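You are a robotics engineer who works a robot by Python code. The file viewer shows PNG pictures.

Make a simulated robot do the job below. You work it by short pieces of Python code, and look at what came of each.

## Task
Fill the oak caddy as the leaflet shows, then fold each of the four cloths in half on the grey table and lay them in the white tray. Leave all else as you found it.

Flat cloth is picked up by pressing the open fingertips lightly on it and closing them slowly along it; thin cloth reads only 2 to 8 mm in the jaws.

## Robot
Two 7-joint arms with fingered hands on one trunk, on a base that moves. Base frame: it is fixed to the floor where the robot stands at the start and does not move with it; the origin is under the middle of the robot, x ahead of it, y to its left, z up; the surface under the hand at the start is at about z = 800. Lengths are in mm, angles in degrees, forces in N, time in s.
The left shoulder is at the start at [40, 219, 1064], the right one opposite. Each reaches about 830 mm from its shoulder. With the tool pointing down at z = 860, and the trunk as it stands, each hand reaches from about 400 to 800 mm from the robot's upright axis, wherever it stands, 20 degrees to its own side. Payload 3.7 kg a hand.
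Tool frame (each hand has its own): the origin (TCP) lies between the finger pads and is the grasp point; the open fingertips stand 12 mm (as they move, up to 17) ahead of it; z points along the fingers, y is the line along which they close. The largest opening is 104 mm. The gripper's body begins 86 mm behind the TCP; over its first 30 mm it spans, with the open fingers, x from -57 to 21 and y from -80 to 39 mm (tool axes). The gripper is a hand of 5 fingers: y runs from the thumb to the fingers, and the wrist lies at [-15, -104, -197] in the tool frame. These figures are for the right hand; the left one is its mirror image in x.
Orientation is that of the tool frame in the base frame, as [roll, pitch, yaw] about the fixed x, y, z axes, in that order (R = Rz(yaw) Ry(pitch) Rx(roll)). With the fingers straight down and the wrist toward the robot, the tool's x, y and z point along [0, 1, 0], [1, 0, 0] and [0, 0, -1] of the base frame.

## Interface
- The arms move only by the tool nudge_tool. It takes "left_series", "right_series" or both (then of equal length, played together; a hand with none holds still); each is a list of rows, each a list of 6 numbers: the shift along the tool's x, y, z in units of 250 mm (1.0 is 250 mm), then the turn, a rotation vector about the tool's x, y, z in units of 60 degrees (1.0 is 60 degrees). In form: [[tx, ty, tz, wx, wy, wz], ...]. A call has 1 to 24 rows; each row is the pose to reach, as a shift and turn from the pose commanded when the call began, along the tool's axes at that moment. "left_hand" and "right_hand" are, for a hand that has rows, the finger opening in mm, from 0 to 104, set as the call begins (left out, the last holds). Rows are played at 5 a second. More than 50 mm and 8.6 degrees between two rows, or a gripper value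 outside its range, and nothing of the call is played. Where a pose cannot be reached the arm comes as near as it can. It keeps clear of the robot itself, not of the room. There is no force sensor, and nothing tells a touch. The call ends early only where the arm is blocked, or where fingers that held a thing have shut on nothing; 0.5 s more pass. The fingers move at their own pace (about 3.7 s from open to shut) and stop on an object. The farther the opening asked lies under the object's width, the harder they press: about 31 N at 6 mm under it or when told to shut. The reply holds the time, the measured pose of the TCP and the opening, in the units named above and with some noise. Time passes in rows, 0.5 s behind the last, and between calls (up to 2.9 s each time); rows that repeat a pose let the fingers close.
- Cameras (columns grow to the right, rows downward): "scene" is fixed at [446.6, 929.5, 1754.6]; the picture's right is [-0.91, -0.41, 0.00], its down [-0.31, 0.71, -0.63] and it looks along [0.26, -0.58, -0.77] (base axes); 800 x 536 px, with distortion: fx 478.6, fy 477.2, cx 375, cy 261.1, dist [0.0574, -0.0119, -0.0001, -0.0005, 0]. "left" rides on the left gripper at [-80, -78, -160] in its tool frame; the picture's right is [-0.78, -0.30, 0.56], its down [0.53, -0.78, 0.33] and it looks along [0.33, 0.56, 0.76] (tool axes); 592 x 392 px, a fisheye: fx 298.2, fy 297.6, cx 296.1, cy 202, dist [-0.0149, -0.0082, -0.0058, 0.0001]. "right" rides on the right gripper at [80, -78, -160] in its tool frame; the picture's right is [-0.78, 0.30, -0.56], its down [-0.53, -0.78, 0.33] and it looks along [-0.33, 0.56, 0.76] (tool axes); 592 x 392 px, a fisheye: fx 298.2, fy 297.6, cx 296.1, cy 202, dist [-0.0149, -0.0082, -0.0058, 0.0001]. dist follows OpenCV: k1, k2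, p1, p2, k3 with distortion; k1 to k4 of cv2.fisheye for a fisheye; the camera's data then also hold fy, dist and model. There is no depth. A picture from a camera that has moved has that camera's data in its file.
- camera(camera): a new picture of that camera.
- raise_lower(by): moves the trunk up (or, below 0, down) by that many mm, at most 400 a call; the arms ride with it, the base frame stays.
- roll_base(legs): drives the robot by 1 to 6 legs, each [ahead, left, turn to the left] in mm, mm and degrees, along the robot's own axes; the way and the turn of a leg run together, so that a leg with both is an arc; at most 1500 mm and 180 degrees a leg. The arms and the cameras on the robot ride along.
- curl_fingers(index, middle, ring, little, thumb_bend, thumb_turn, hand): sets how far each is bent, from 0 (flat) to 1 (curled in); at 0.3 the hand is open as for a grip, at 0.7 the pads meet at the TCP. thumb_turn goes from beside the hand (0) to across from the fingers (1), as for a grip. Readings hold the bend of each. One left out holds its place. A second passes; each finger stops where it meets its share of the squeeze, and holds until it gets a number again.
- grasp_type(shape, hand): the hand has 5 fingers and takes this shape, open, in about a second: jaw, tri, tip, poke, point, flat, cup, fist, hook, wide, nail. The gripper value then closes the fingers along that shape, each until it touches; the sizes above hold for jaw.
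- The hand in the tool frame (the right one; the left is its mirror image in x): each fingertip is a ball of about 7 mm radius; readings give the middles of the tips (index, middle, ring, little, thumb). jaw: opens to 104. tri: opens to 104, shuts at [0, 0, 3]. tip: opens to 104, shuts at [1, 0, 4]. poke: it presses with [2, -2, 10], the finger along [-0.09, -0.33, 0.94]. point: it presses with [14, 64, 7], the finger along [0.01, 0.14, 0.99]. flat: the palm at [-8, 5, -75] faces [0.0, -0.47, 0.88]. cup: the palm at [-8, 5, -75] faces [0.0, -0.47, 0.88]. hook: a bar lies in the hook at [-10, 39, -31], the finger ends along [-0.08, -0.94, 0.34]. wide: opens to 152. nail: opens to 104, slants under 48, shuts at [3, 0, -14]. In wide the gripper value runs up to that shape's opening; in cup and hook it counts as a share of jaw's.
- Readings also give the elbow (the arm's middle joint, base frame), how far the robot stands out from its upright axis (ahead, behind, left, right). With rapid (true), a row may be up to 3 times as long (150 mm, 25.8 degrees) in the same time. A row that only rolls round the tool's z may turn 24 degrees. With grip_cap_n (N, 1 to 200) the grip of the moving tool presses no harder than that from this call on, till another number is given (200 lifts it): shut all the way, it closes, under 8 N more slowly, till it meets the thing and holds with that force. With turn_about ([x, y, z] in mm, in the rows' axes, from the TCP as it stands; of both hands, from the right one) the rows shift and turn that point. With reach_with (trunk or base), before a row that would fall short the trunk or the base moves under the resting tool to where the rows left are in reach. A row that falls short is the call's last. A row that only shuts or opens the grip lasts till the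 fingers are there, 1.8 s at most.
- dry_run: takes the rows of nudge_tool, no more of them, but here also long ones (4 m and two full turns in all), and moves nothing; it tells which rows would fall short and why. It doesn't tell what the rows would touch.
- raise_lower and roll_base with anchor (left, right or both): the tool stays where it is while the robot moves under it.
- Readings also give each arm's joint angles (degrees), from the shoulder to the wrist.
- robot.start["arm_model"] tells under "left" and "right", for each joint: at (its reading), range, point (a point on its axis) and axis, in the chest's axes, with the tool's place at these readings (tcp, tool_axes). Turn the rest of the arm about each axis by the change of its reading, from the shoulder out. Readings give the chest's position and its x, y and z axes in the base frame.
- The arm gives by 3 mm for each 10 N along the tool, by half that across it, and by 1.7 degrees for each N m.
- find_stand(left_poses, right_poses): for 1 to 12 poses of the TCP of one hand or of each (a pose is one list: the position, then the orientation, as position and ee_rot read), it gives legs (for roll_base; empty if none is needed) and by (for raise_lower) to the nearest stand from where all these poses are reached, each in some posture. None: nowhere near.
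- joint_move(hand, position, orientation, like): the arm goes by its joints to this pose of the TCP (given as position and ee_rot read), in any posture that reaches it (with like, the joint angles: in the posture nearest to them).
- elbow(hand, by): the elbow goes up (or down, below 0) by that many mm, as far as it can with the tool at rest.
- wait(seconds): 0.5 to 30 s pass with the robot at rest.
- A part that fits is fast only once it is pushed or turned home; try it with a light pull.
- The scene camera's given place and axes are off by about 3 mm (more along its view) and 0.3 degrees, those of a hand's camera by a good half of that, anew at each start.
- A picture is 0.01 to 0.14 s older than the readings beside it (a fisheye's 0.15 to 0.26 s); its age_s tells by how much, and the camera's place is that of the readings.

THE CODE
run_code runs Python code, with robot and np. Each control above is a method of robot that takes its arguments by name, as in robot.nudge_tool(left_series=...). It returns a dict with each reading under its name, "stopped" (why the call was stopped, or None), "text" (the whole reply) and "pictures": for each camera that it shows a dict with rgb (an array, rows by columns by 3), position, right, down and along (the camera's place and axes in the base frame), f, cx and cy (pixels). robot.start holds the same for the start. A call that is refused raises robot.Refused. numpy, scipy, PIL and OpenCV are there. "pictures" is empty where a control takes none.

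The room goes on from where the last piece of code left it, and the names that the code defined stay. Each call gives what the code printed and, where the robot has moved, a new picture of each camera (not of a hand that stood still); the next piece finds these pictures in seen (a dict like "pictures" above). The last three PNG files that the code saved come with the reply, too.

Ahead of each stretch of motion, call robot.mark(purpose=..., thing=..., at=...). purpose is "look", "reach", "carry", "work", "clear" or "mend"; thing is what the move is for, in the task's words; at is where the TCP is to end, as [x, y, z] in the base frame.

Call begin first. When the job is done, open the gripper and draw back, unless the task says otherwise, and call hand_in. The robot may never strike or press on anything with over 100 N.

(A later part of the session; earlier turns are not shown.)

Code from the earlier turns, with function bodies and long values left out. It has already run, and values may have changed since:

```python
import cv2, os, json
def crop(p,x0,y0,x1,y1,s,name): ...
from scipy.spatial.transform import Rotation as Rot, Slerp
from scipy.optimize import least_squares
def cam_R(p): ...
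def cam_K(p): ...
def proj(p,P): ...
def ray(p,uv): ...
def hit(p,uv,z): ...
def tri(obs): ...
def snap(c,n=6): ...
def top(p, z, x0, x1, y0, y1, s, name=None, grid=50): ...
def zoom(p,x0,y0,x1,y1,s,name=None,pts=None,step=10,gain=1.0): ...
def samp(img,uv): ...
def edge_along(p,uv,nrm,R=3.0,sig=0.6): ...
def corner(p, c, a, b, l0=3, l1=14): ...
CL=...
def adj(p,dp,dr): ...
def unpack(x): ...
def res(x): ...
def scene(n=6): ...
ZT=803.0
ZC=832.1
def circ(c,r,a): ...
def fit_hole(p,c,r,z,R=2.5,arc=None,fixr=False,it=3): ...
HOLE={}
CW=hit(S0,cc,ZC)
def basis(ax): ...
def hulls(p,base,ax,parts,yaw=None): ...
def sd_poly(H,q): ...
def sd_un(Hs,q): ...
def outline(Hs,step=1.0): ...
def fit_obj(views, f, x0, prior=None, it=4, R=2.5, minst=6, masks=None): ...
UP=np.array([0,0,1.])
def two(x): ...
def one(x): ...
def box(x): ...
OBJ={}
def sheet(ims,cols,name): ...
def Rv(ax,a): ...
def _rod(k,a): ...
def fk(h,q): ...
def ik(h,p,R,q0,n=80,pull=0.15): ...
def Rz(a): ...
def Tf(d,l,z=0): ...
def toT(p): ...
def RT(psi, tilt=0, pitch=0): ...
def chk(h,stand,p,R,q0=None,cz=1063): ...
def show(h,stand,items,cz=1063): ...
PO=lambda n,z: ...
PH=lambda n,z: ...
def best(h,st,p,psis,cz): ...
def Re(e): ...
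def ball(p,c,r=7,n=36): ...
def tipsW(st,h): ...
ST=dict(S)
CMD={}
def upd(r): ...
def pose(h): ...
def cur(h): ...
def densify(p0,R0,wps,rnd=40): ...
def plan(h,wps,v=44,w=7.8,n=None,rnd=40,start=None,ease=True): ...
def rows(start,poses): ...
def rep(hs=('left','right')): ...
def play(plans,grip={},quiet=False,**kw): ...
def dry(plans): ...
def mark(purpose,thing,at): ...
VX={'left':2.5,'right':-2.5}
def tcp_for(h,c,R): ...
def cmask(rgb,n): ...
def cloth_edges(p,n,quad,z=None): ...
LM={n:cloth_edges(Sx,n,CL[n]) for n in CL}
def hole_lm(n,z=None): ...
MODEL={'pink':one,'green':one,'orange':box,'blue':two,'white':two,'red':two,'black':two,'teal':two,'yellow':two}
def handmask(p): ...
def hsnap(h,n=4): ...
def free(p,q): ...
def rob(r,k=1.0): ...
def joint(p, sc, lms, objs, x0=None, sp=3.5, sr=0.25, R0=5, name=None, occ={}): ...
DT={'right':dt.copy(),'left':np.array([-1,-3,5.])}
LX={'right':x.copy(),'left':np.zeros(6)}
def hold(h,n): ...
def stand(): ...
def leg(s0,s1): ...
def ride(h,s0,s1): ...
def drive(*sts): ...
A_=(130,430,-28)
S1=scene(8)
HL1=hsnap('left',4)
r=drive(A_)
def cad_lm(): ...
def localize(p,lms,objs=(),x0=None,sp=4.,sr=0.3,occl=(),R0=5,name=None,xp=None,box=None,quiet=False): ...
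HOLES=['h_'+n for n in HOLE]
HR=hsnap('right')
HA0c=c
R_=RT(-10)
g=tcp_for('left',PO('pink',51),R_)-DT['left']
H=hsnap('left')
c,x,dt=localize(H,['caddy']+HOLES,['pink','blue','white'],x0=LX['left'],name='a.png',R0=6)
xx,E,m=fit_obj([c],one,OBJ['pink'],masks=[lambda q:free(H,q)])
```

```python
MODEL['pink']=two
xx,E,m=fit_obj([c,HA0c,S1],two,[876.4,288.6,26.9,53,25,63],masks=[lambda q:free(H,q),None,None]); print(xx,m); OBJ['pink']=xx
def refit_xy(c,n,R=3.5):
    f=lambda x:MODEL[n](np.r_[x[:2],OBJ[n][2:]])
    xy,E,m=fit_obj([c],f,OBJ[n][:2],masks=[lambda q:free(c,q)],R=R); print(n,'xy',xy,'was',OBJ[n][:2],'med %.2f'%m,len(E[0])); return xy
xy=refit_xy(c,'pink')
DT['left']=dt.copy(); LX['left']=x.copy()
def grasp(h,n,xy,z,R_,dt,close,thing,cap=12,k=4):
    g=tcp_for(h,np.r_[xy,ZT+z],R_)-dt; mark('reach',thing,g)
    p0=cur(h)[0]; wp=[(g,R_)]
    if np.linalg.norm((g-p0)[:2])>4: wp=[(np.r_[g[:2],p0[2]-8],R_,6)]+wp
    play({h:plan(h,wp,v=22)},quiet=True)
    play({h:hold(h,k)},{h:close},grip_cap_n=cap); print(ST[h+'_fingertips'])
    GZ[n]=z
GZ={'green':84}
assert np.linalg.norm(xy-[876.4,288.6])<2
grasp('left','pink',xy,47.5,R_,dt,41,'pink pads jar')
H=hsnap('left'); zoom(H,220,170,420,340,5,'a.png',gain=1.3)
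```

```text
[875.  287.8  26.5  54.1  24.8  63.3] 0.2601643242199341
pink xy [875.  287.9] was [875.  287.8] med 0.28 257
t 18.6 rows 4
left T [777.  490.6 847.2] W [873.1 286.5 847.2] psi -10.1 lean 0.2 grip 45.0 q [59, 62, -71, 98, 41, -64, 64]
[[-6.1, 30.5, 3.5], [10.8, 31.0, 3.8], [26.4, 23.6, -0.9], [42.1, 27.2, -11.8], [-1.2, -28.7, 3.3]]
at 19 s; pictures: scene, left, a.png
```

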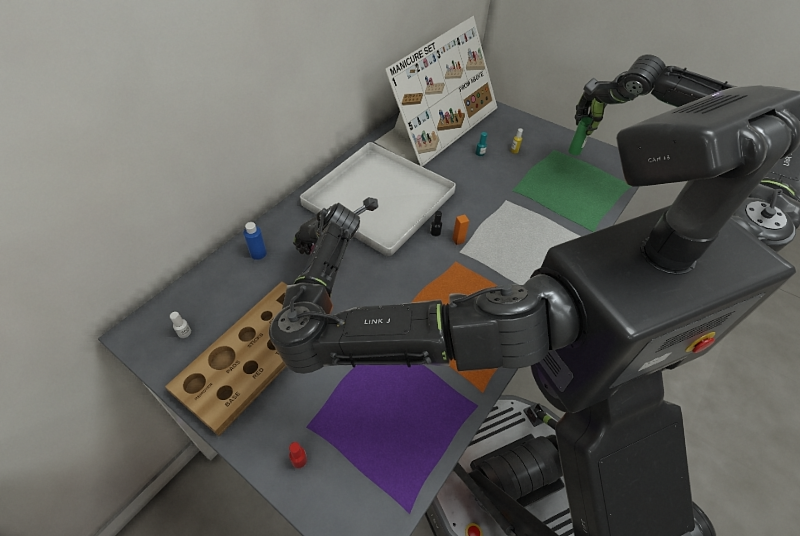

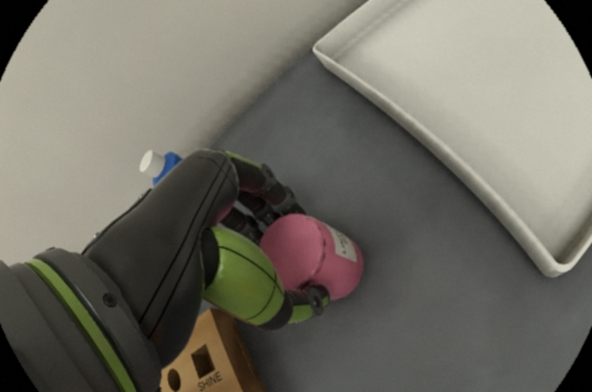

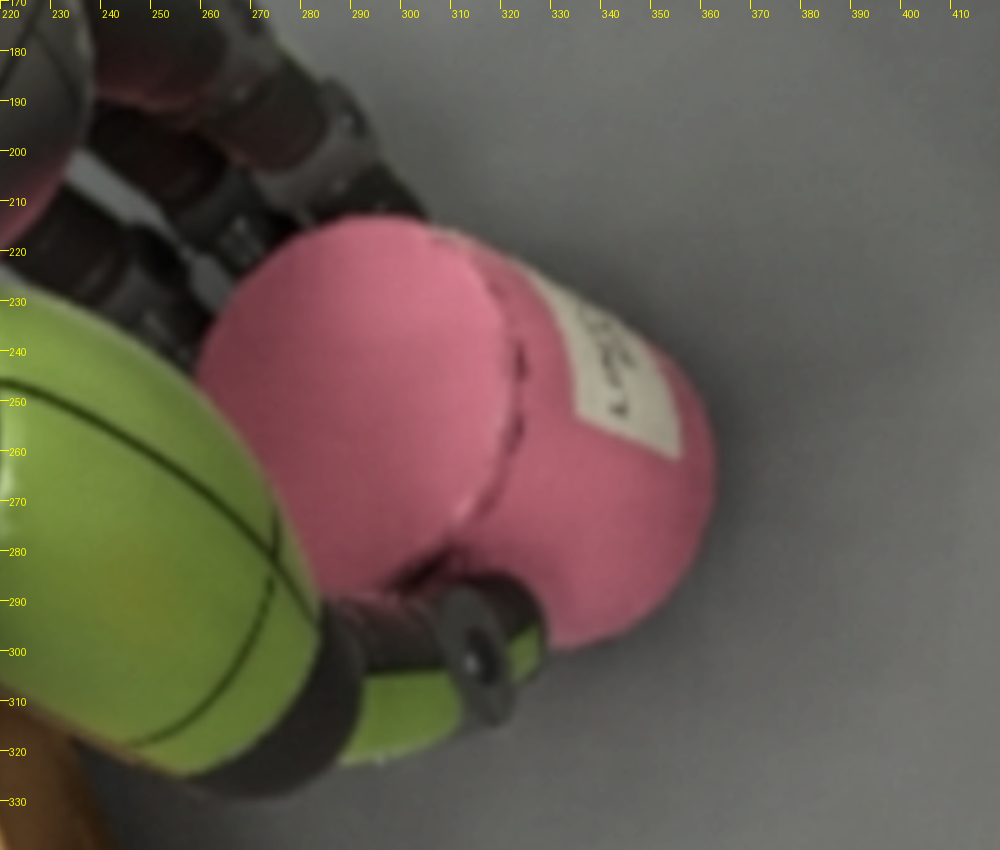

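```python
def sync(h,k=0.75):
    p,R=pose(h); c,Rc=cur(h); CMD[h]=(c+k*(p-c),Rc@Rot.from_rotvec(0.5*Rot.from_matrix(Rc.T@R).as_rotvec()).as_matrix())
def toolcam(p):
    # the picture with its camera put in the tool frame (fixed nominal mount)
    q=dict(p); s=1 if p['hand']=='right' else -1
    q['position']=np.array([80.*s,-78,-160]); a=np.array([-0.3335*s,0.557,0.7606]); r=np.array([-0.7765,0.295*s,-0.557*s]); d=np.array([-0.5345*s,-0.7765,0.334])
    q['right'],q['down'],q['along']=r,d,a; return q
def parts_of(n):
    M=MODEL[n](OBJ[n]); return M[2]
HELD={}
def heldM(n,x): return np.array(x[:3]),np.array([np.tan(np.radians(x[3])),np.tan(np.radians(x[4])),-1.]),parts_of(n),(x[5] if n=='orange' else None)
def fit_held(p,n,x0=None,name=None,R=4,zsd=1.0,extra=None):
    h=p['hand']; c=toolcam(p)
    if x0 is None: x0=HELD[n] if n in HELD else [VX[h],0,GZ[n],0,0]+([0] if n=='orange' else [])
    x0=np.array(x0,float)
    m=np.zeros_like(p['mask']); poly=np.array([(330,245),(298,290),(300,330),(325,342),(380,305),(592,392),(592,150),(352,150),(355,225)],float)
    if h=='left': poly[:,0]=592-poly[:,0]
    cv2.fillPoly(m,[poly.astype(np.int32)],1)
    T=(p['tips']-p['tool'][0])@p['tool'][1]; a=T[4]; b=np.array([0,-42,-45.])
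    for s in np.linspace(0,1,10): cv2.fillPoly(m,[ball(c,a+(b-a)*s+[0,-4*np.sin(np.pi*s),0],9.5+3*s).round().astype(np.int32)],1)
    c['mask']=m
    def mk(q):
        o=free(c,q)
        if extra is not None: o&=extra(q)
        return o
    pr=lambda x:np.r_[np.repeat((x[2]-GZ[n])/zsd,6),np.repeat(x[3:5]/4,2)]
    x,E,med=fit_obj([c],lambda x:heldM(n,x),x0,prior=pr,R=R,masks=[mk],it=5)
    b,ax,_,_=heldM(n,x); mid=b+ax*GZ[n]
    print('held',n,np.round(x,2).tolist(),'at tcp',mid[:2],'med %.2f n %d'%(med,len(E[0])))
    if name:
        q,_=outline(hulls(c,*heldM(n,x)),1.5); q=q[mk(q)]; u,v=q.mean(0); zoom(p,u-85,v-70,u+85,v+70,6,name,pts=q,gain=1.3)
    return x
HELD['pink']=fit_held(H,'pink',name='b.png')
def over(h,n,R,dz,dt,hole=None):
    hole=HOLE[n][0] if hole is None else hole
    return np.r_[hole,ZC+dz]-R@HELD[n][:3]-dt
sync('left'); R_=RT(25); p0,R0=cur('left'); hv=over('left','pink',R_,8,DT['left'])
mark('carry','pink pads jar',hv-[0,0,28])
pl=plan('left',[(p0+[0,0,68],R0,35),(hv+[0,0,32],R_,25),(hv,R_)],v=42)
play({'left':pl}); sync('left')
Ha=hsnap('left',1); Sx=scene(3); H=hsnap('left')
```

```text
held pink [2.74, 2.84, 47.73, -2.85, -2.86] at tcp [0.4 0.5] med 0.13 n 189
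t 21.6 rows 12
left T [761.6 825.9 882.5] W [939.9 615.5 882.5] psi 25.0 lean 0.1 grip 45.0 q [55, 99, -76, 96, 55, -50, 71]
at 22 s; pictures: scene, left, b.png
```

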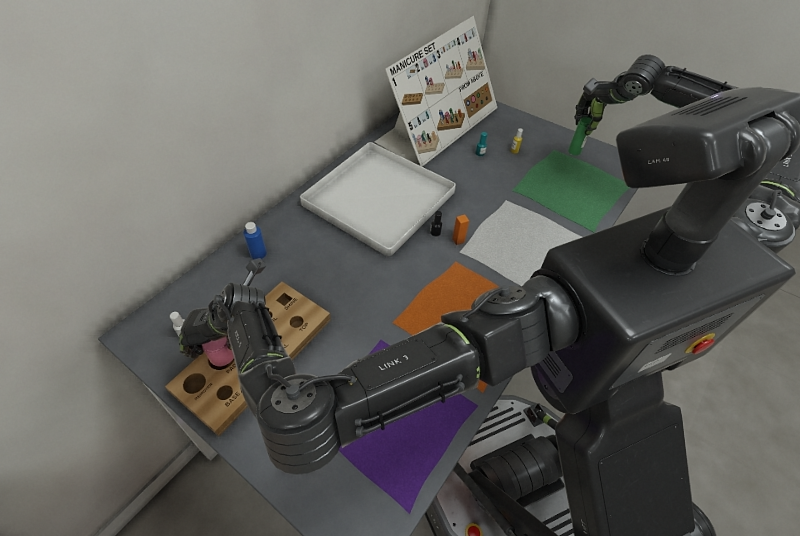

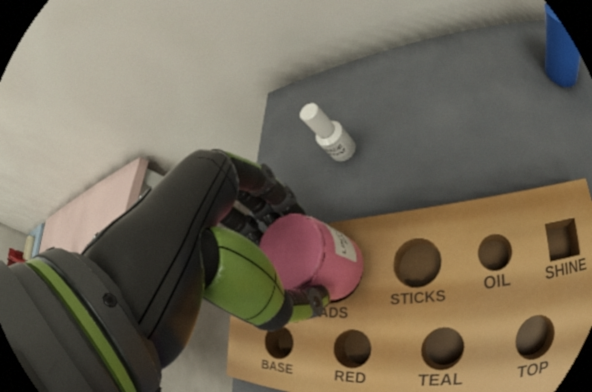

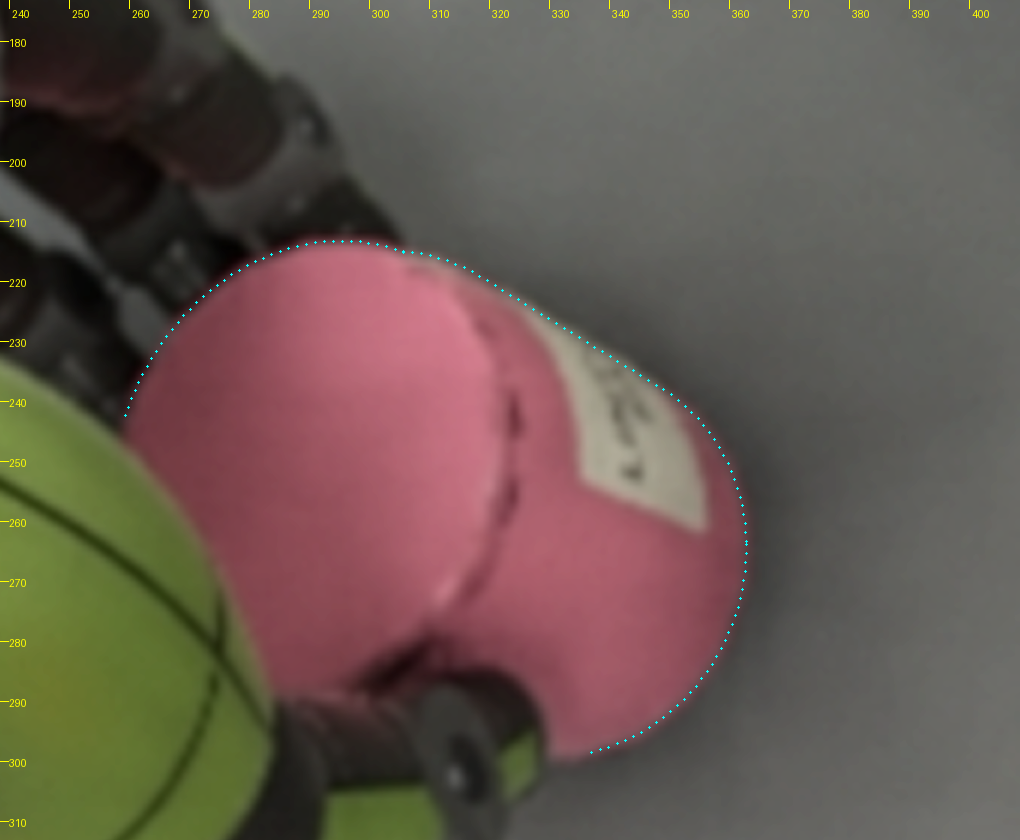

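```python
def heldW(c,p,n,x=None):
    # the held thing in the scene frame, given the localized camera c
    x=HELD[n] if x is None else x; tc=toolcam(p); Rw=cam_R(c).T@cam_R(tc); t=c['position']-Rw@tc['position']
    b,ax,parts,yaw=heldM(n,x); 
    if yaw is not None:
        e1,e2,_=basis(ax); v=Rw@(np.cos(np.radians(yaw))*e1+np.sin(np.radians(yaw))*e2); f1,f2,_=basis(Rw@ax); yaw=np.degrees(np.arctan2(v@f2,v@f1))
    return Rw@b+t,Rw@ax/np.linalg.norm(ax),parts,yaw
PLACED=[]
def placedM(n): 
    return np.r_[HOLE[n][0],ZC],UP,[(max(0,a-DEPTH),b-DEPTH,r+2) for a,b,r in parts_of(n)],(-13.2 if n=='orange' else None)
DEPTH=20
def aim(h,n,H,Sx=None,name='a.png',R0=6,x0=None):
    occ=[lambda c:heldW(c,H,n)]+[placedM(k) for k in PLACED]
    c,x,dt=localize(H,['caddy']+['h_'+k for k in HOLE if k not in PLACED],x0=LX[h] if x0 is None else x0,occl=occ,R0=R0,sr=.4)
    DT[h]=dt.copy(); LX[h]=x.copy()
    M=heldW(c,H,n); off=M[0][:2]-HOLE[n][0]
    print('bottom off hole',np.round(off,2).tolist(),'height over top %.1f'%(M[0][2]-ZC),'axis deg',np.degrees(M[1][:2]),'yaw',M[3])
    pts=np.r_[outline(hulls(c,*M),2.5)[0],np.concatenate([proj(c,LM['h_'+k][0]) for k in HOLE])]; u,v=proj(c,M[0])[0]
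    ims=[zoom(H,u-75,v-70,u+75,v+70,5.5,pts=pts,step=0,gain=1.3)]
    if Sx is not None:
        pts=np.r_[outline(hulls(Sx,*M),1.5)[0],proj(Sx,LM['h_'+n][0])]; u,v=proj(Sx,M[0]+M[1]*20)[0]
        ims.append(zoom(Sx,u-34,v-32,u+34,v+32,12,pts=pts,step=0,gain=1.3))
    sheet(ims,2,name); return c,M,off
HELD['pink']=fit_held(H,'pink')
c,M,off=aim('left','pink',H,Sx)
for k in('green','yellow','red','teal','black'):
    cc_,rr_,sd,e=fit_hole(c,HOLE[k][0],HOLE[k][1],ZC); print(k,np.round(cc_-HOLE[k][0],2).tolist(),'%.1f'%(2*rr_))
zoom(H,380,210,592,392,6,'b.png',gain=1.7)
```

```text
held pink [2.82, 3.07, 47.77, -2.97, -3.05] at tcp [0.4 0.5] med 0.24 n 188
loc [-0.21, -5.09, 7.97, -0.63, -0.09, 0.53] n 278 med 0.14 px tcp true-told [-0.8 -6.3  7.1]
bottom off hole [-0.01, -5.16] height over top 9.6 axis deg [-2.5 -2.8] yaw None
green [0.06, -0.02] 36.9
yellow [-0.12, 0.03] 26.1
red [0.05, -0.07] 31.1
teal [-0.06, -0.08] 31.2
black [0.12, -0.0] 31.1
at 22 s; pictures: a.png, b.png
```

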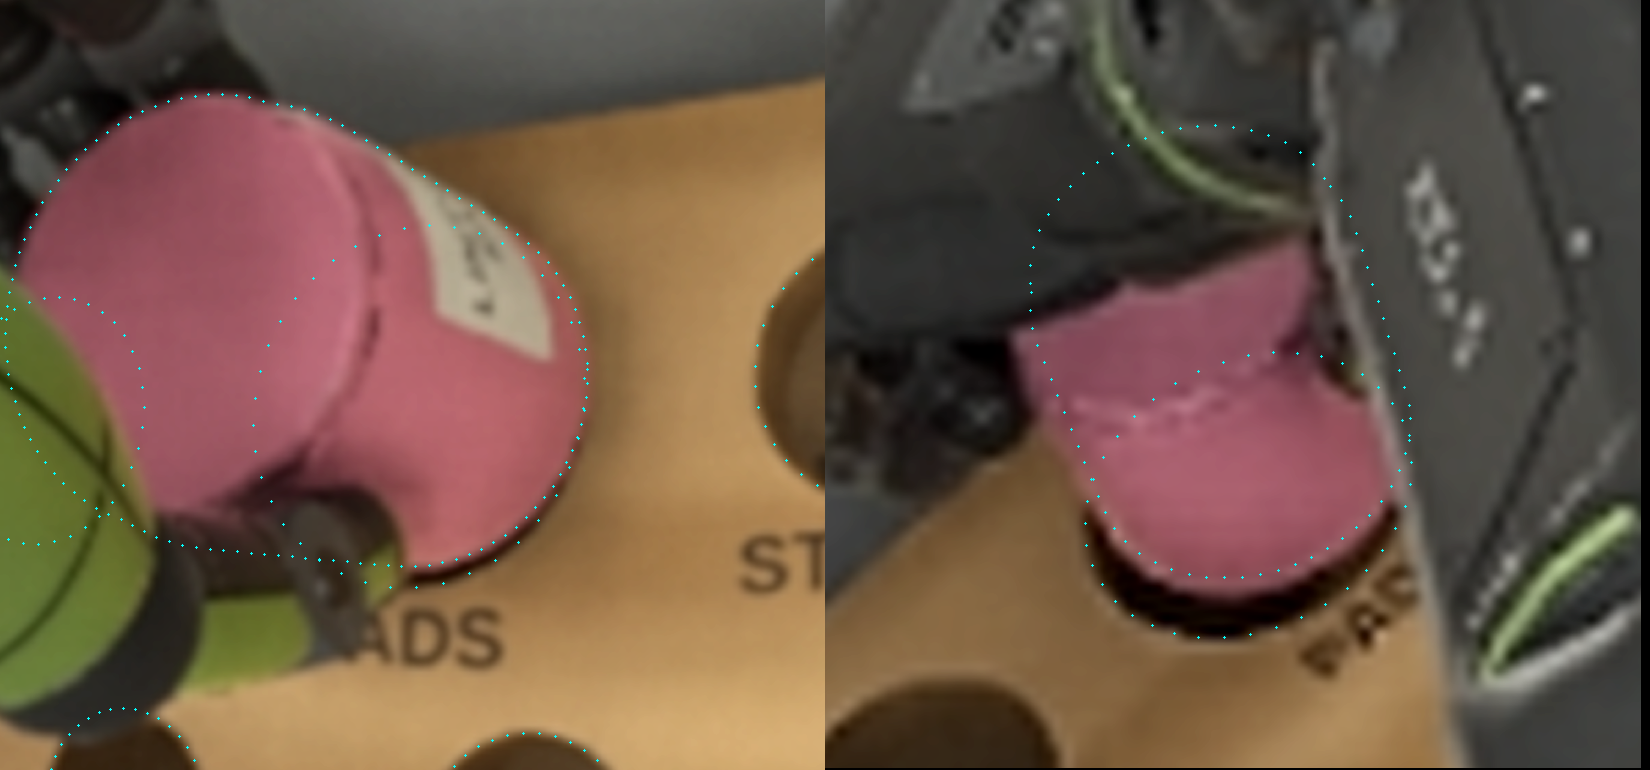

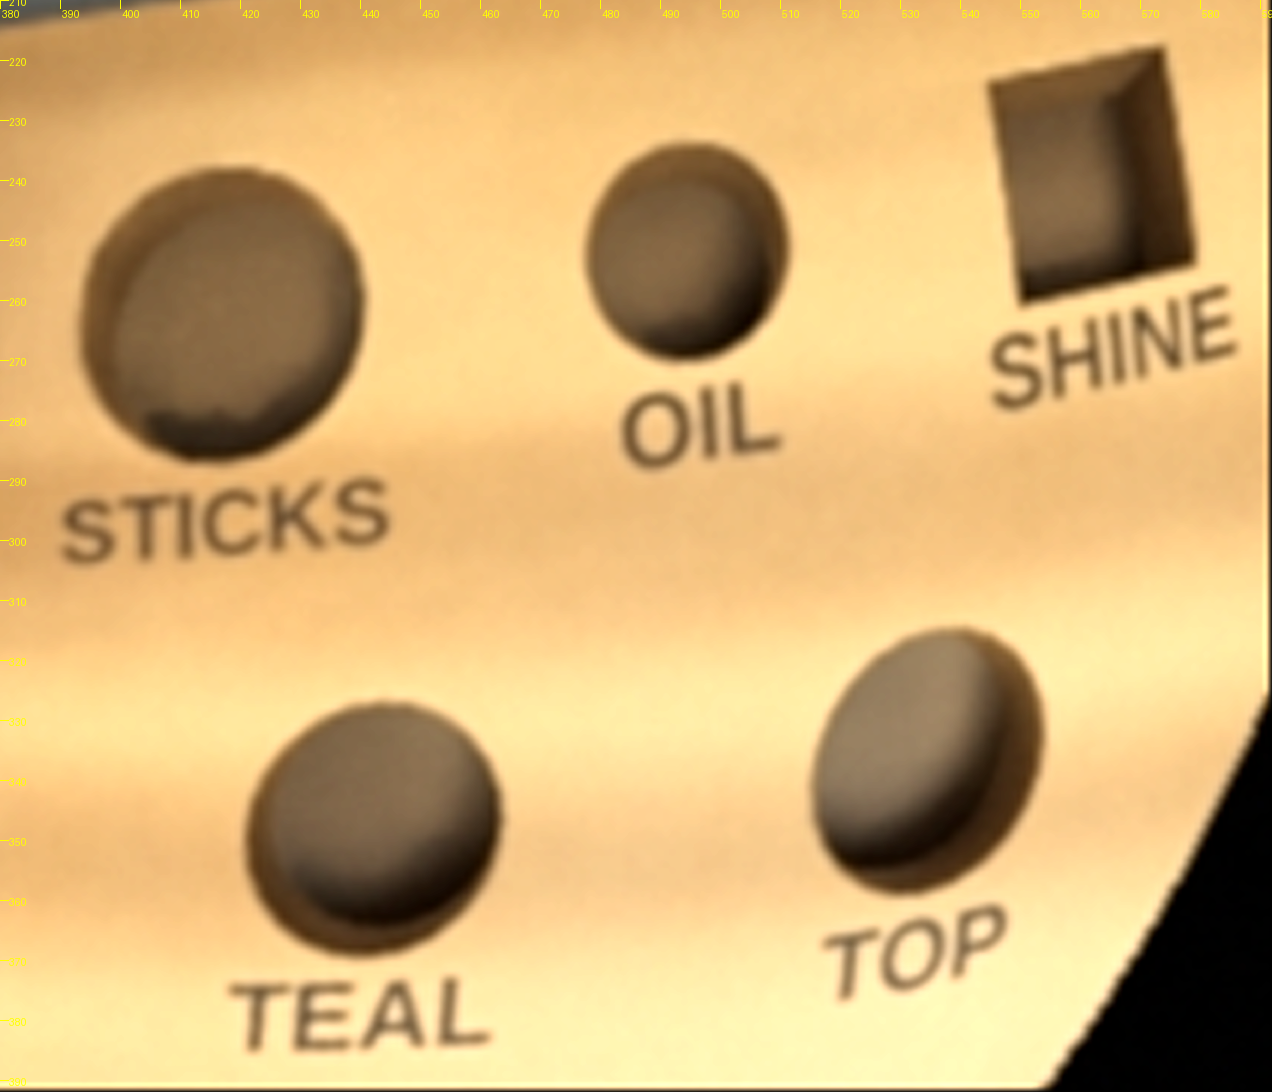

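```python
def omask(rgb,n):
    hsv=cv2.cvtColor(cv2.GaussianBlur(rgb,(3,3),0),cv2.COLOR_RGB2HSV).astype(int); h,s,v=hsv[...,0],hsv[...,1],hsv[...,2]
    return {'pink':(h>155)&(s>60)&(v>70),'blue':(h>100)&(h<120)&(s>110),'green':(h>55)&(h<80)&(s>80),'orange':(h>6)&(h<15)&(s>185)&(v>90),'yellow':(h>20)&(h<30)&(s>160),
            'red':((h<4)|(h>175))&(s>140),'teal':(h>80)&(h<98)&(s>110),'white':(s<45)&(v>120),'black':(v<45)}[n]
def twoview(c,H,Sx,n,smask,name='a.png',free_size=False,zsd=3):
    tc=toolcam(H); Rw=cam_R(c).T@cam_R(tc); t=c['position']-Rw@tc['position']
    M0=heldW(c,H,n); P=parts_of(n)
    def f(x):
        pp=P if not free_size else [(0,x[6],x[5]),(x[6],x[8],x[7])]
        return np.array(x[:3]),np.array([np.tan(np.radians(x[3])),np.tan(np.radians(x[4])),1.]),pp,(x[5] if n=='orange' else None)
    x0=np.r_[M0[0],np.degrees(M0[1][:2])]
    if n=='orange': x0=np.r_[x0,M0[3]]
    if free_size: x0=np.r_[x0,P[0][2],P[0][1],P[1][2],P[1][1]]
    m=np.zeros_like(H['mask']); poly=np.array([(330,245),(298,290),(300,330),(325,342),(380,305),(592,392),(592,150),(352,150),(355,225)],float)
    if H['hand']=='left': poly[:,0]=592-poly[:,0]
    cv2.fillPoly(m,[poly.astype(np.int32)],1)
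    T=(H['tips']-H['tool'][0])@H['tool'][1]; a=T[4]; b=np.array([0,-42,-45.])
    for s in np.linspace(0,1,10): cv2.fillPoly(m,[ball(tc,a+(b-a)*s+[0,-4*np.sin(np.pi*s),0],9.5+3*s).round().astype(np.int32)],1)
    c2=dict(c); c2['mask']=m
    pr=lambda x:np.r_[np.repeat((x[2]-x0[2])/zsd,2),np.repeat(x[3:5]/4,2),np.repeat((x[5:]-x0[5:])/2,2)]
    x,E,med=fit_obj([c2,Sx],f,x0,prior=pr,R=3,masks=[lambda q:free(c2,q),smask],it=5)
    M=f(x); off=x[:2]-HOLE[n][0]
    print('two-view: off',np.round(off,2).tolist(),'height %.1f'%(x[2]-ZC),'rest',x[3:],'n',[len(e) for e in E],'med %.2f'%med,'in tool',Rw.T@(x[:3]-t))
    u,v=proj(c,M[0])[0]; q=outline(hulls(c,*M),2.5)[0]
    ims=[zoom(H,u-75,v-70,u+75,v+70,5.5,pts=q[free(c2,q)],step=0,gain=1.3)]
    q=outline(hulls(Sx,*M),1)[0]; u,v=proj(Sx,M[0]+M[1]*20)[0]
    ims.append(zoom(Sx,u-34,v-32,u+34,v+32,12,pts=q[smask(q)],step=10,gain=1.3)); sheet(ims,2,name)
    return x,off
u,v=proj(Sx,M[0]+M[1]*20)[0]; print(u,v)
sm=lambda q:(q[:,1]>v-32+345/12)&(q[:,0]<u-34+560/12)&((q[:,0]<u-34+300/12)|(q[:,1]>v-32+500/12))
x2,off2=twoview(c,H,Sx,'pink',sm)
x2,off2=twoview(c,H,Sx,'pink',sm,free_size=True,name='b.png')
cn=hit(c,(574,217.6),ZC); 
for D in(16,18,20,22,24): print(D,proj(c,cn-[0,0,D])[0])
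```

```text
219.92906921310762 348.2466506607945
two-view: off [0.84, -4.17] height 5.3 rest [-0.3 -0.4] n [189, 45] med 0.19 in tool [ 3.7  4.1 52.1]
two-view: off [0.48, -4.14] height 7.2 rest [-0.3 -0.3 27.  51.2 25.2 61.2] n [189, 46] med 0.17 in tool [ 3.7  3.8 50.2]
16 [568.6 223.8]
18 [567.9 224.5]
20 [567.3 225.2]
22 [566.7 225.9]
24 [566.1 226.6]
at 22 s; pictures: a.png, b.png
```

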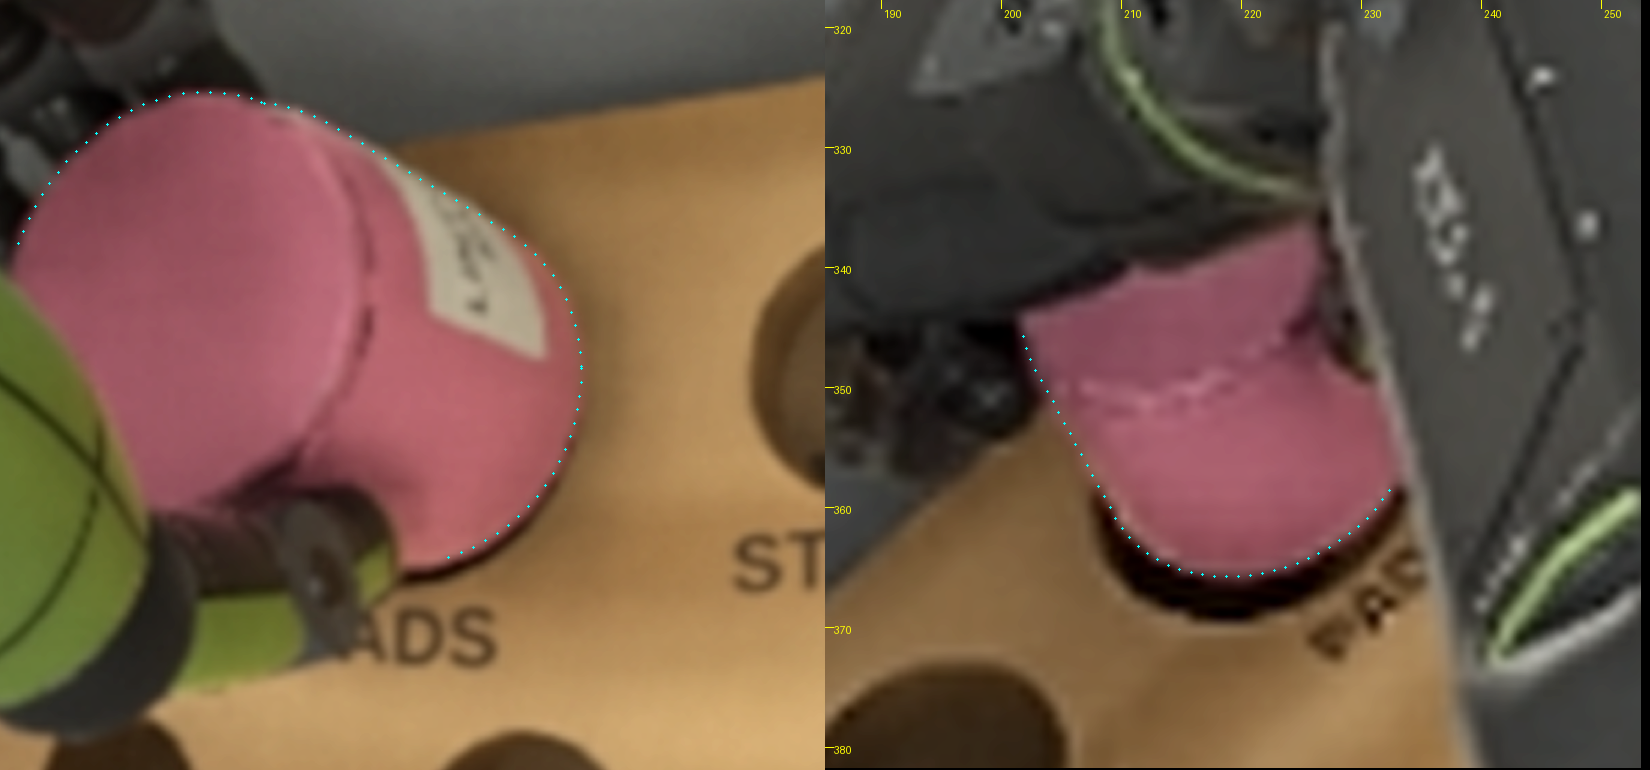

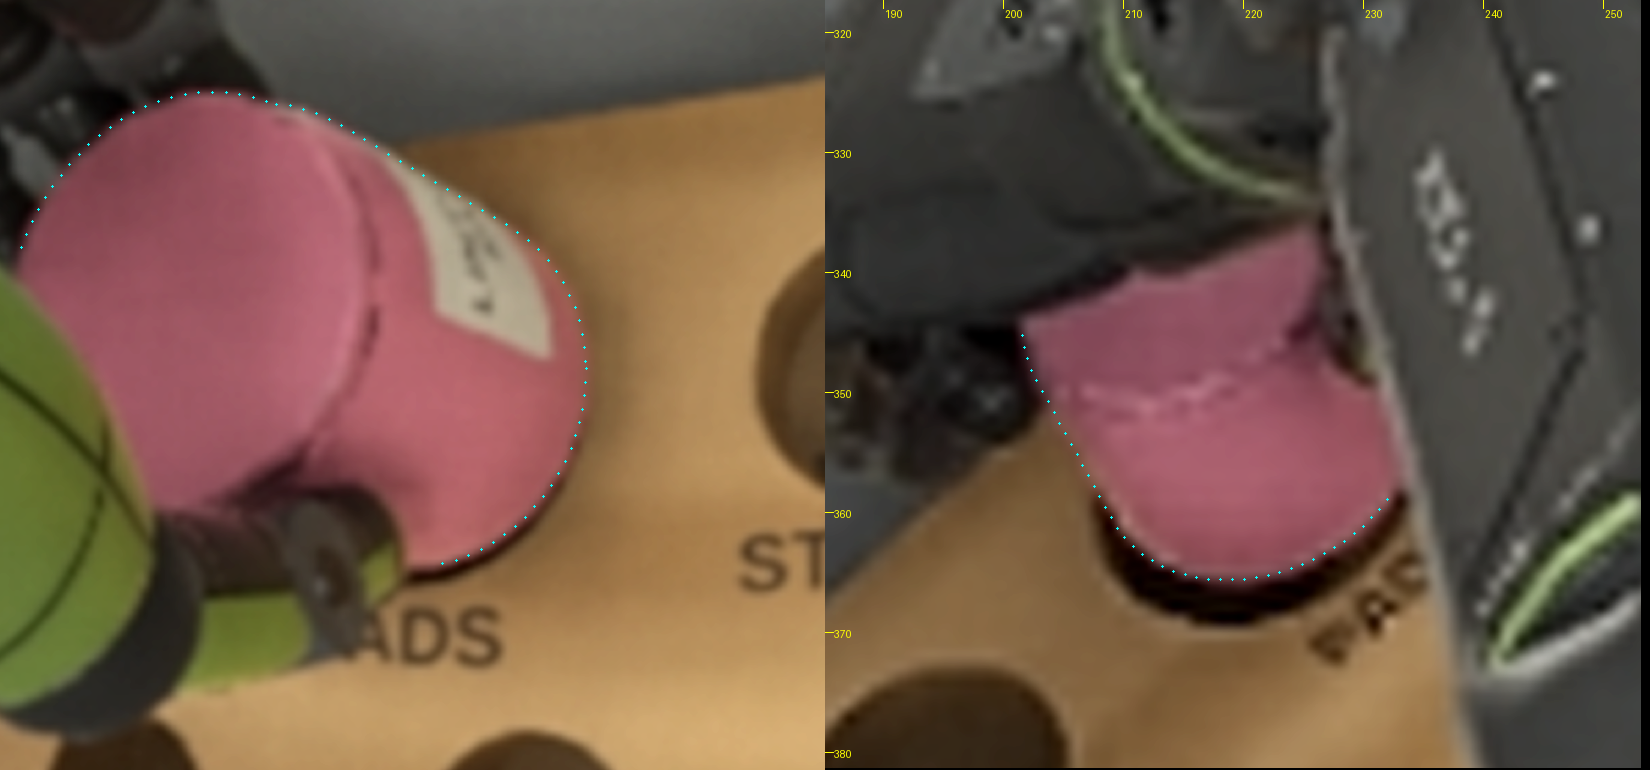

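```python
OBJ['pink'][2:]=[27,51.5,25.2,61.5]; GZ['pink']=50.5; HELD['pink']=np.array([3.7,3.8,50.5,0,0]); DEPTH=21
def shift(h,d,n=None,v=12,R=None,quiet=True,grip={},**kw):
    p,R0=cur(h); return play({h:plan(h,[(p+np.array(d,float),R0 if R is None else R)],v=v,n=n)},grip,quiet=quiet,**kw)
shift('left',[-0.5,4.15,-4.5],n=2)
Ha=hsnap('left',1); Sx=scene(4); H=hsnap('left')
c,M,off=aim('left','pink',H,Sx,R0=3)
u,v=proj(Sx,M[0]+M[1]*20)[0]
x2,off2=twoview(c,H,Sx,'pink',lambda q:(q[:,1]>348)&(q[:,0]<231)&((q[:,0]<211)|(q[:,1]>360)),name='b.png'); rep(['left'])
```

```text
loc [0.58, -4.45, 7.83, -0.59, -0.04, 0.51] n 278 med 0.13 px tcp true-told [-0.1 -5.5  6.9]
bottom off hole [0.02, -0.38] height over top 2.5 axis deg [-0.   0.7] yaw None
two-view: off [-0.14, -0.12] height 3.8 rest [-1.2 -1.4] n [192, 43] med 0.18 in tool [ 4.   3.7 49.1]
left T [760.1 828.7 878.6] W [939.1 618.6 878.6] psi 25.0 lean 0.1 grip 44.7 q [55, 99, -77, 96, 55, -49, 72]
at 23 s; pictures: scene, left, a.png, b.png
```

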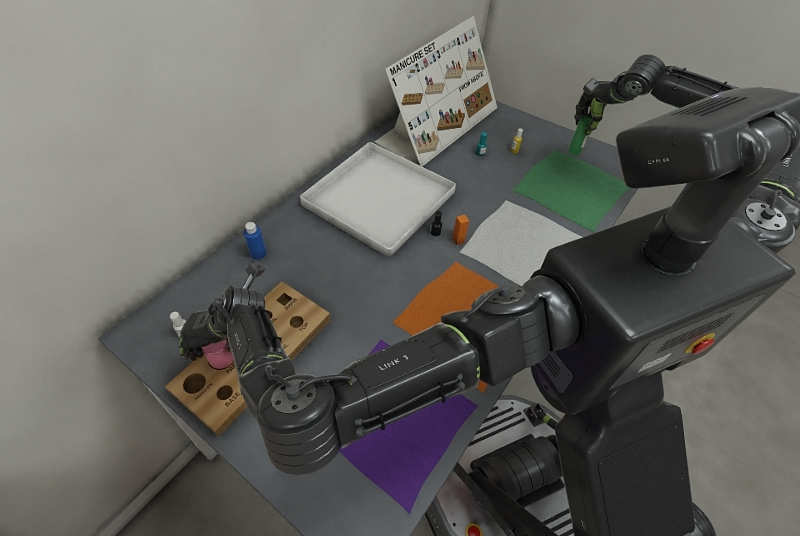

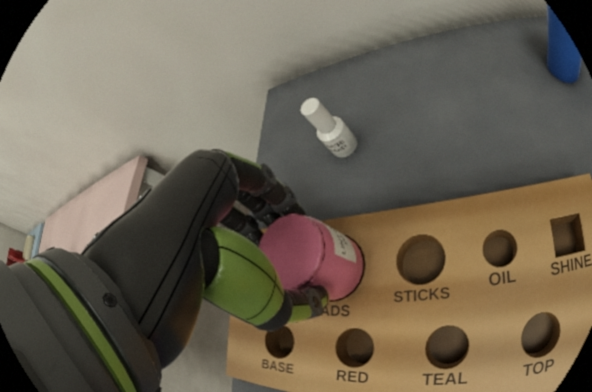

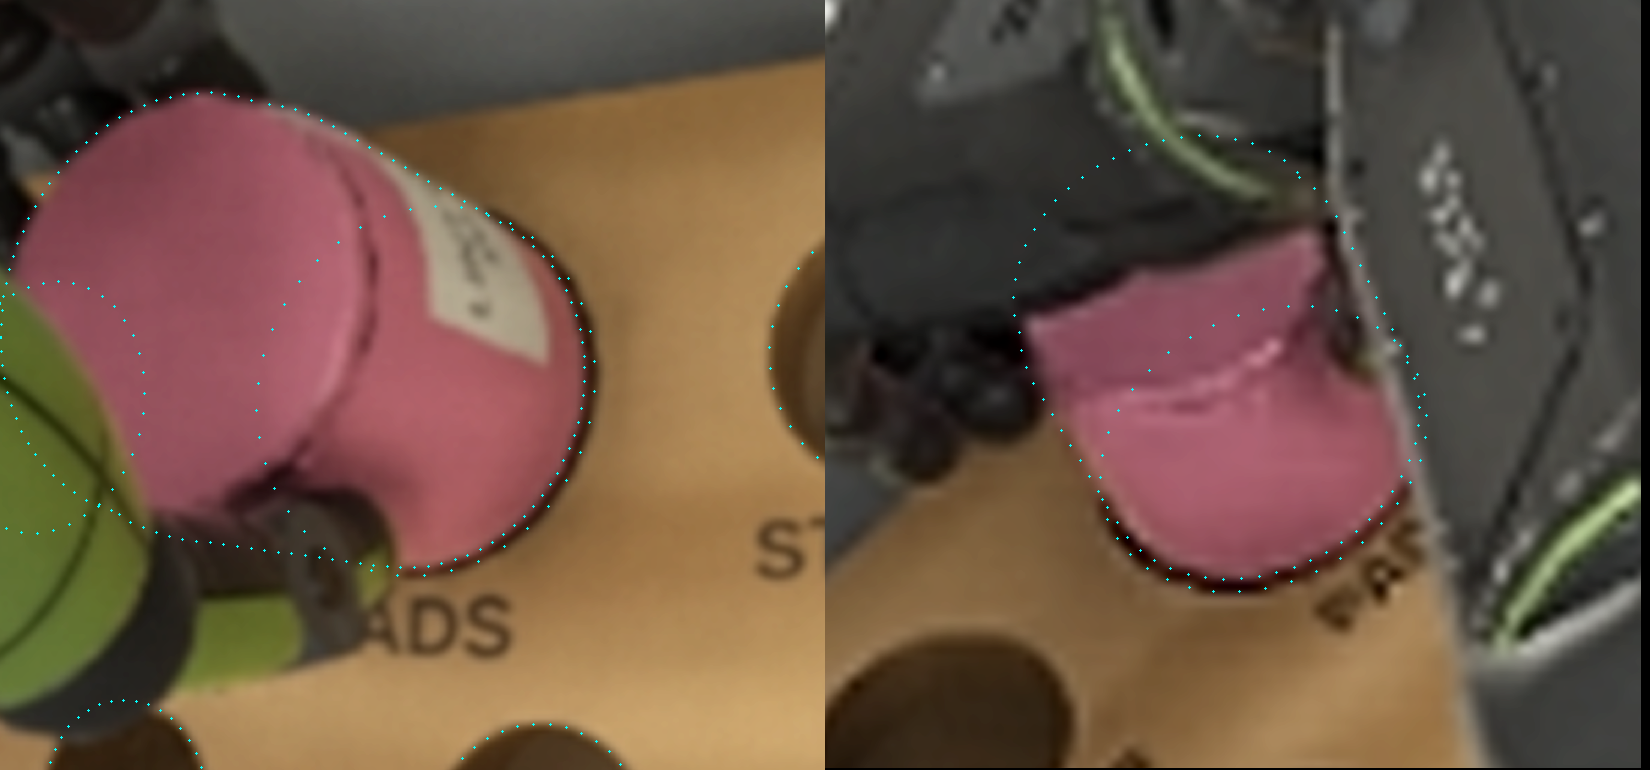

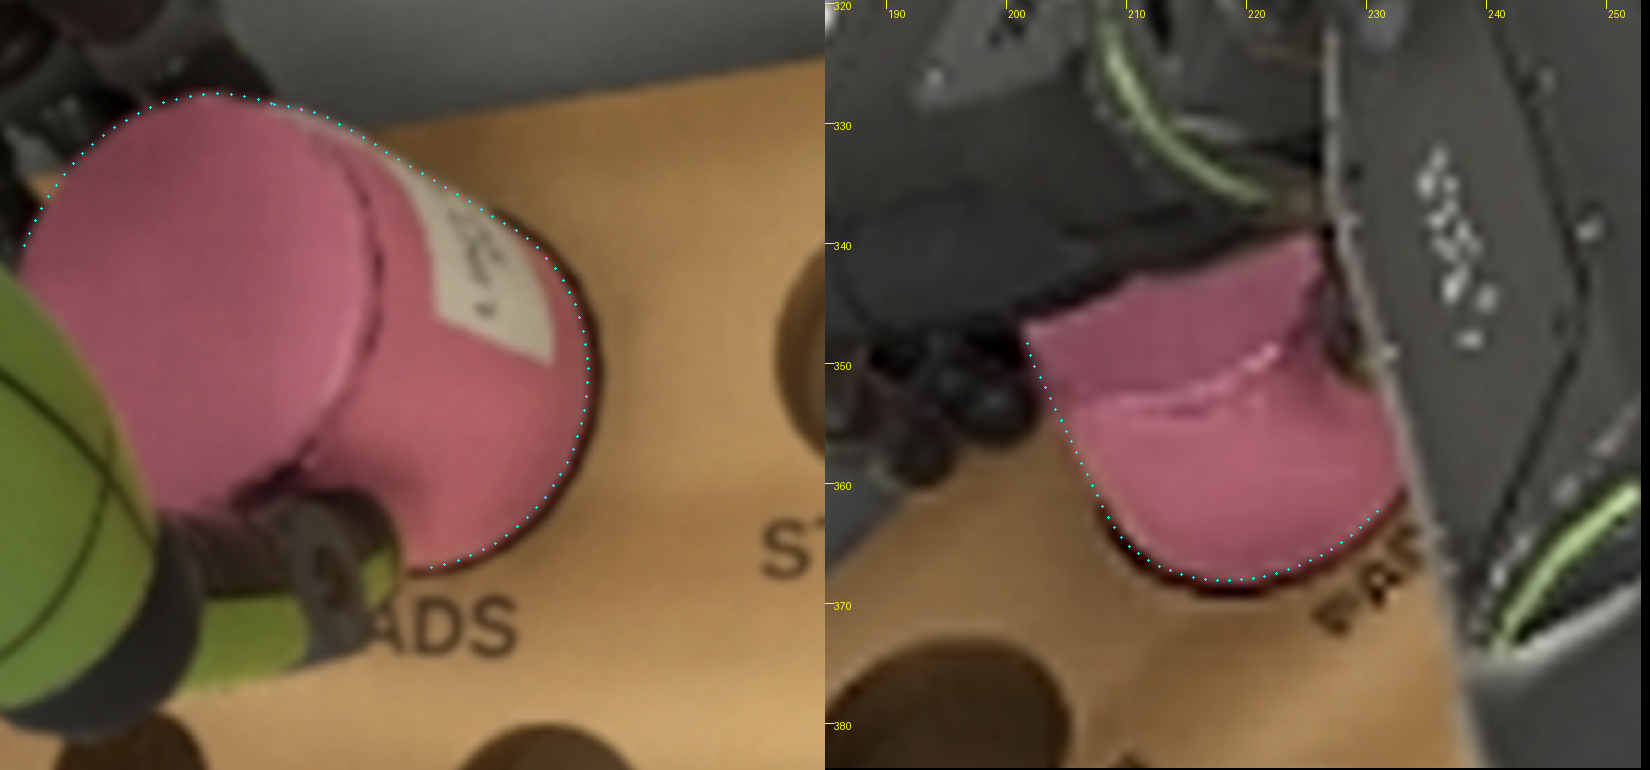

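```python
Hpre=H
shift('left',[0.1,0.25,-23],n=5,quiet=False)
Ha=hsnap('left',1); Sx=scene(3); H=hsnap('left')
c,M,off=aim('left','pink',H,Sx,R0=3)
def slip(Ha,Hb,n):
    # picture shift of the held thing's top between two hand pictures
    c=toolcam(Hb); b,ax,P,_=heldM(n,HELD[n]); u,v=proj(c,b+ax/np.linalg.norm(ax)*P[-1][1])[0]; r=int(P[-1][2]*298/185)+5; u,v=int(u),int(v)
    A=Ha['rgb'][v-r:v+r,u-r:u+r].astype(np.float32); B=Hb['rgb'][v-r-8:v+r+8,u-r-8:u+r+8].astype(np.float32)
    m=cv2.matchTemplate(B,A,cv2.TM_CCOEFF_NORMED); m=cv2.resize(m,None,fx=8,fy=8,interpolation=cv2.INTER_CUBIC); j=np.unravel_index(m.argmax(),m.shape)
    print('slip px',(np.array(j[::-1])+.5)/8-.5-8,'score %.2f'%m.max())
slip(Hpre,H,'pink')
```

```text
t 24.4 rows 5
left T [760.6 829.1 856.1] W [939.7 618.8 856.1] psi 24.9 lean 0.1 grip 44.7 q [53, 98, -79, 95, 52, -46, 75]
loc [-0.08, -4.53, 8.66, -0.66, 0.07, 0.53] n 258 med 0.16 px tcp true-told [-1.1 -5.8  7.5]
bottom off hole [-0.26, -0.47] height over top -19.4 axis deg [-0.   0.7] yaw None
slip px [0.2 0.2] score 0.99
at 24 s; pictures: scene, left, a.png
```

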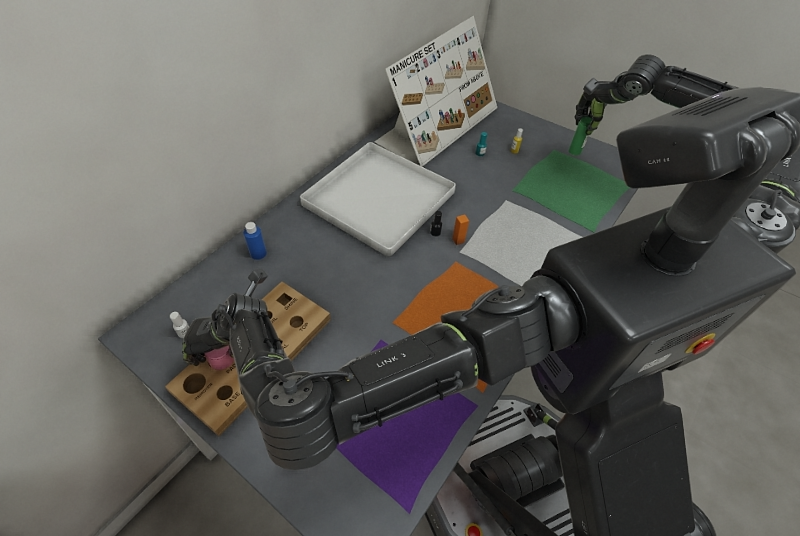

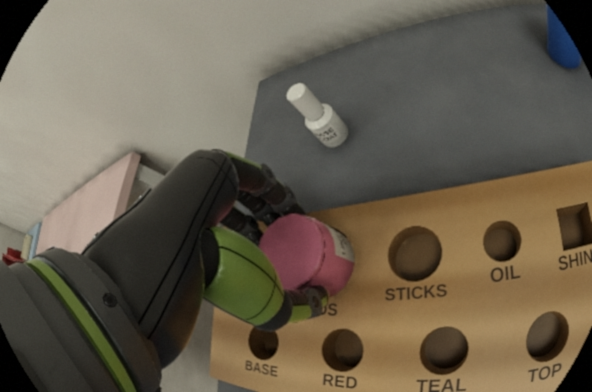

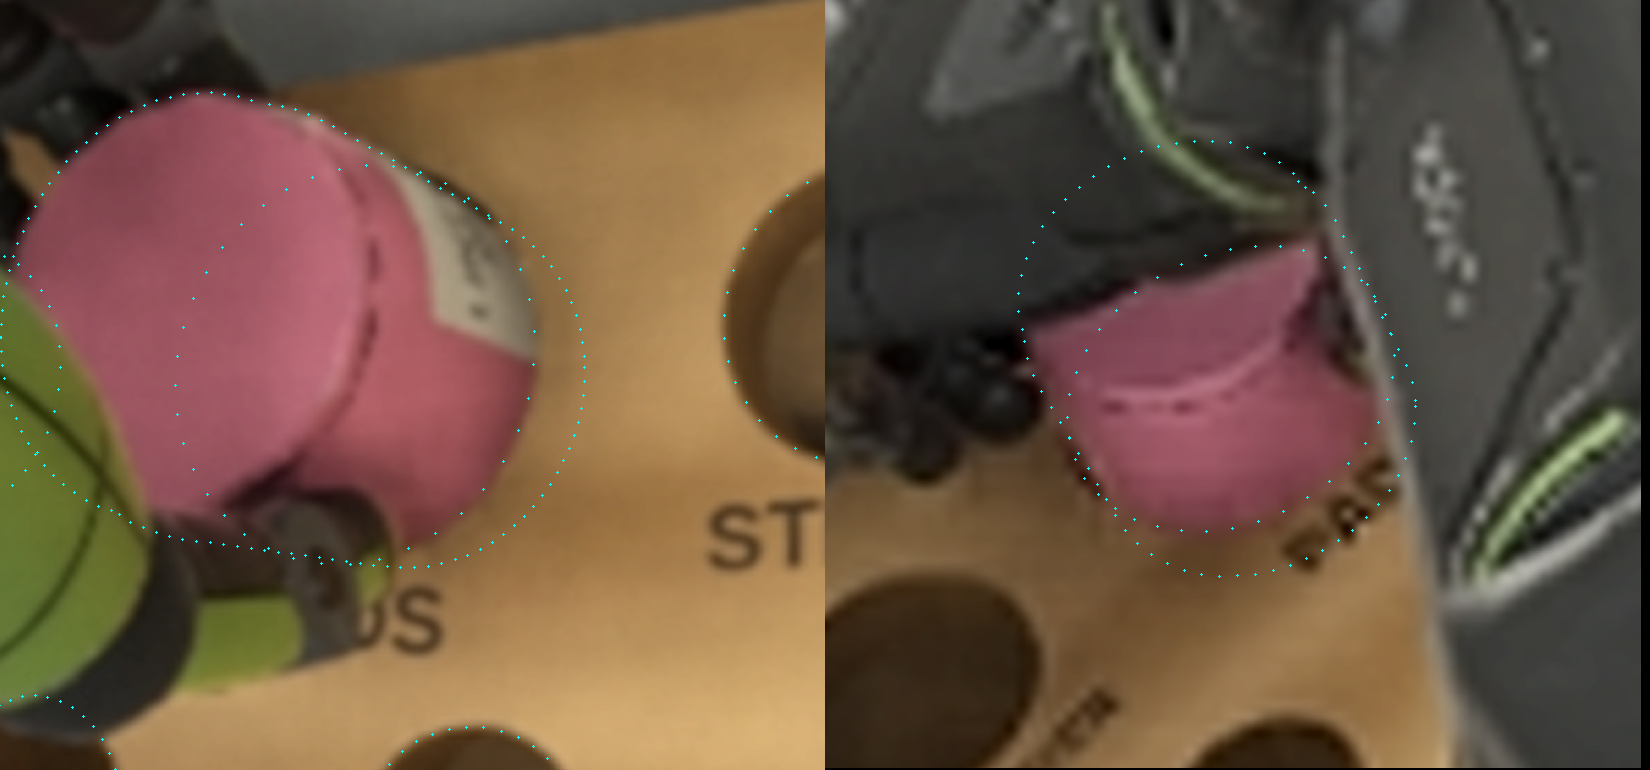

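```python
def leave(h,n,opening,thing,wps,k=2,v=42):
    p,R=cur(h); mark('clear',thing,p+[0,0,45])
    return play({h:hold(h,k)+plan(h,wps,v=v)},{h:opening})
PLACED.append('pink')
R_=RT(0); DT['left']=np.array([0,-1.5,6.5]); g=tcp_for('left',PO('blue',72),R_)-DT['left']
p0,R0=cur('left'); hv=g+[0,0,58]
mark('clear','pink pads jar',p0+[0,0,45])
play({'left':hold('left',2)},{'left':64},quiet=True)
Hr=hsnap('left',2); slip(H,Hr,'pink')
mark('reach','blue remover bottle',g)
play({'left':plan('left',[(p0+[0,0,78],R0,40),(hv+[0,0,6],R_,10),(hv,R_)],v=42)}); sync('left')
Ha=hsnap('left',1); Sx=scene(3); H=hsnap('left')
c,x,dt=localize(H,['caddy']+['h_'+k for k in HOLE if k not in PLACED],['blue'],x0=[0,-1.5,7,-.5,0,.5],xp=[0,-1.5,7,-.5,0,.5],sp=3,sr=.2,name='a.png',R0=6)
zoom(Sx,150,200,350,440,4,'b.png',gain=1.3)
```

```text
slip px [ 0.1 -0.2] score 0.87
t 28.3 rows 11
left T [937.9 564.5 927.3] W [1047.2  319.   927.3] psi 0.0 lean 0.1 grip 64.2 q [73, 50, -64, 55, 53, -62, 35]
loc [-1.28, -0.54, 6.38, -0.52, 0.04, 0.51] n 0 med 0.00 px tcp true-told [-1.9 -1.1  5.8]
at 28 s; pictures: scene, left, a.png, b.png
```

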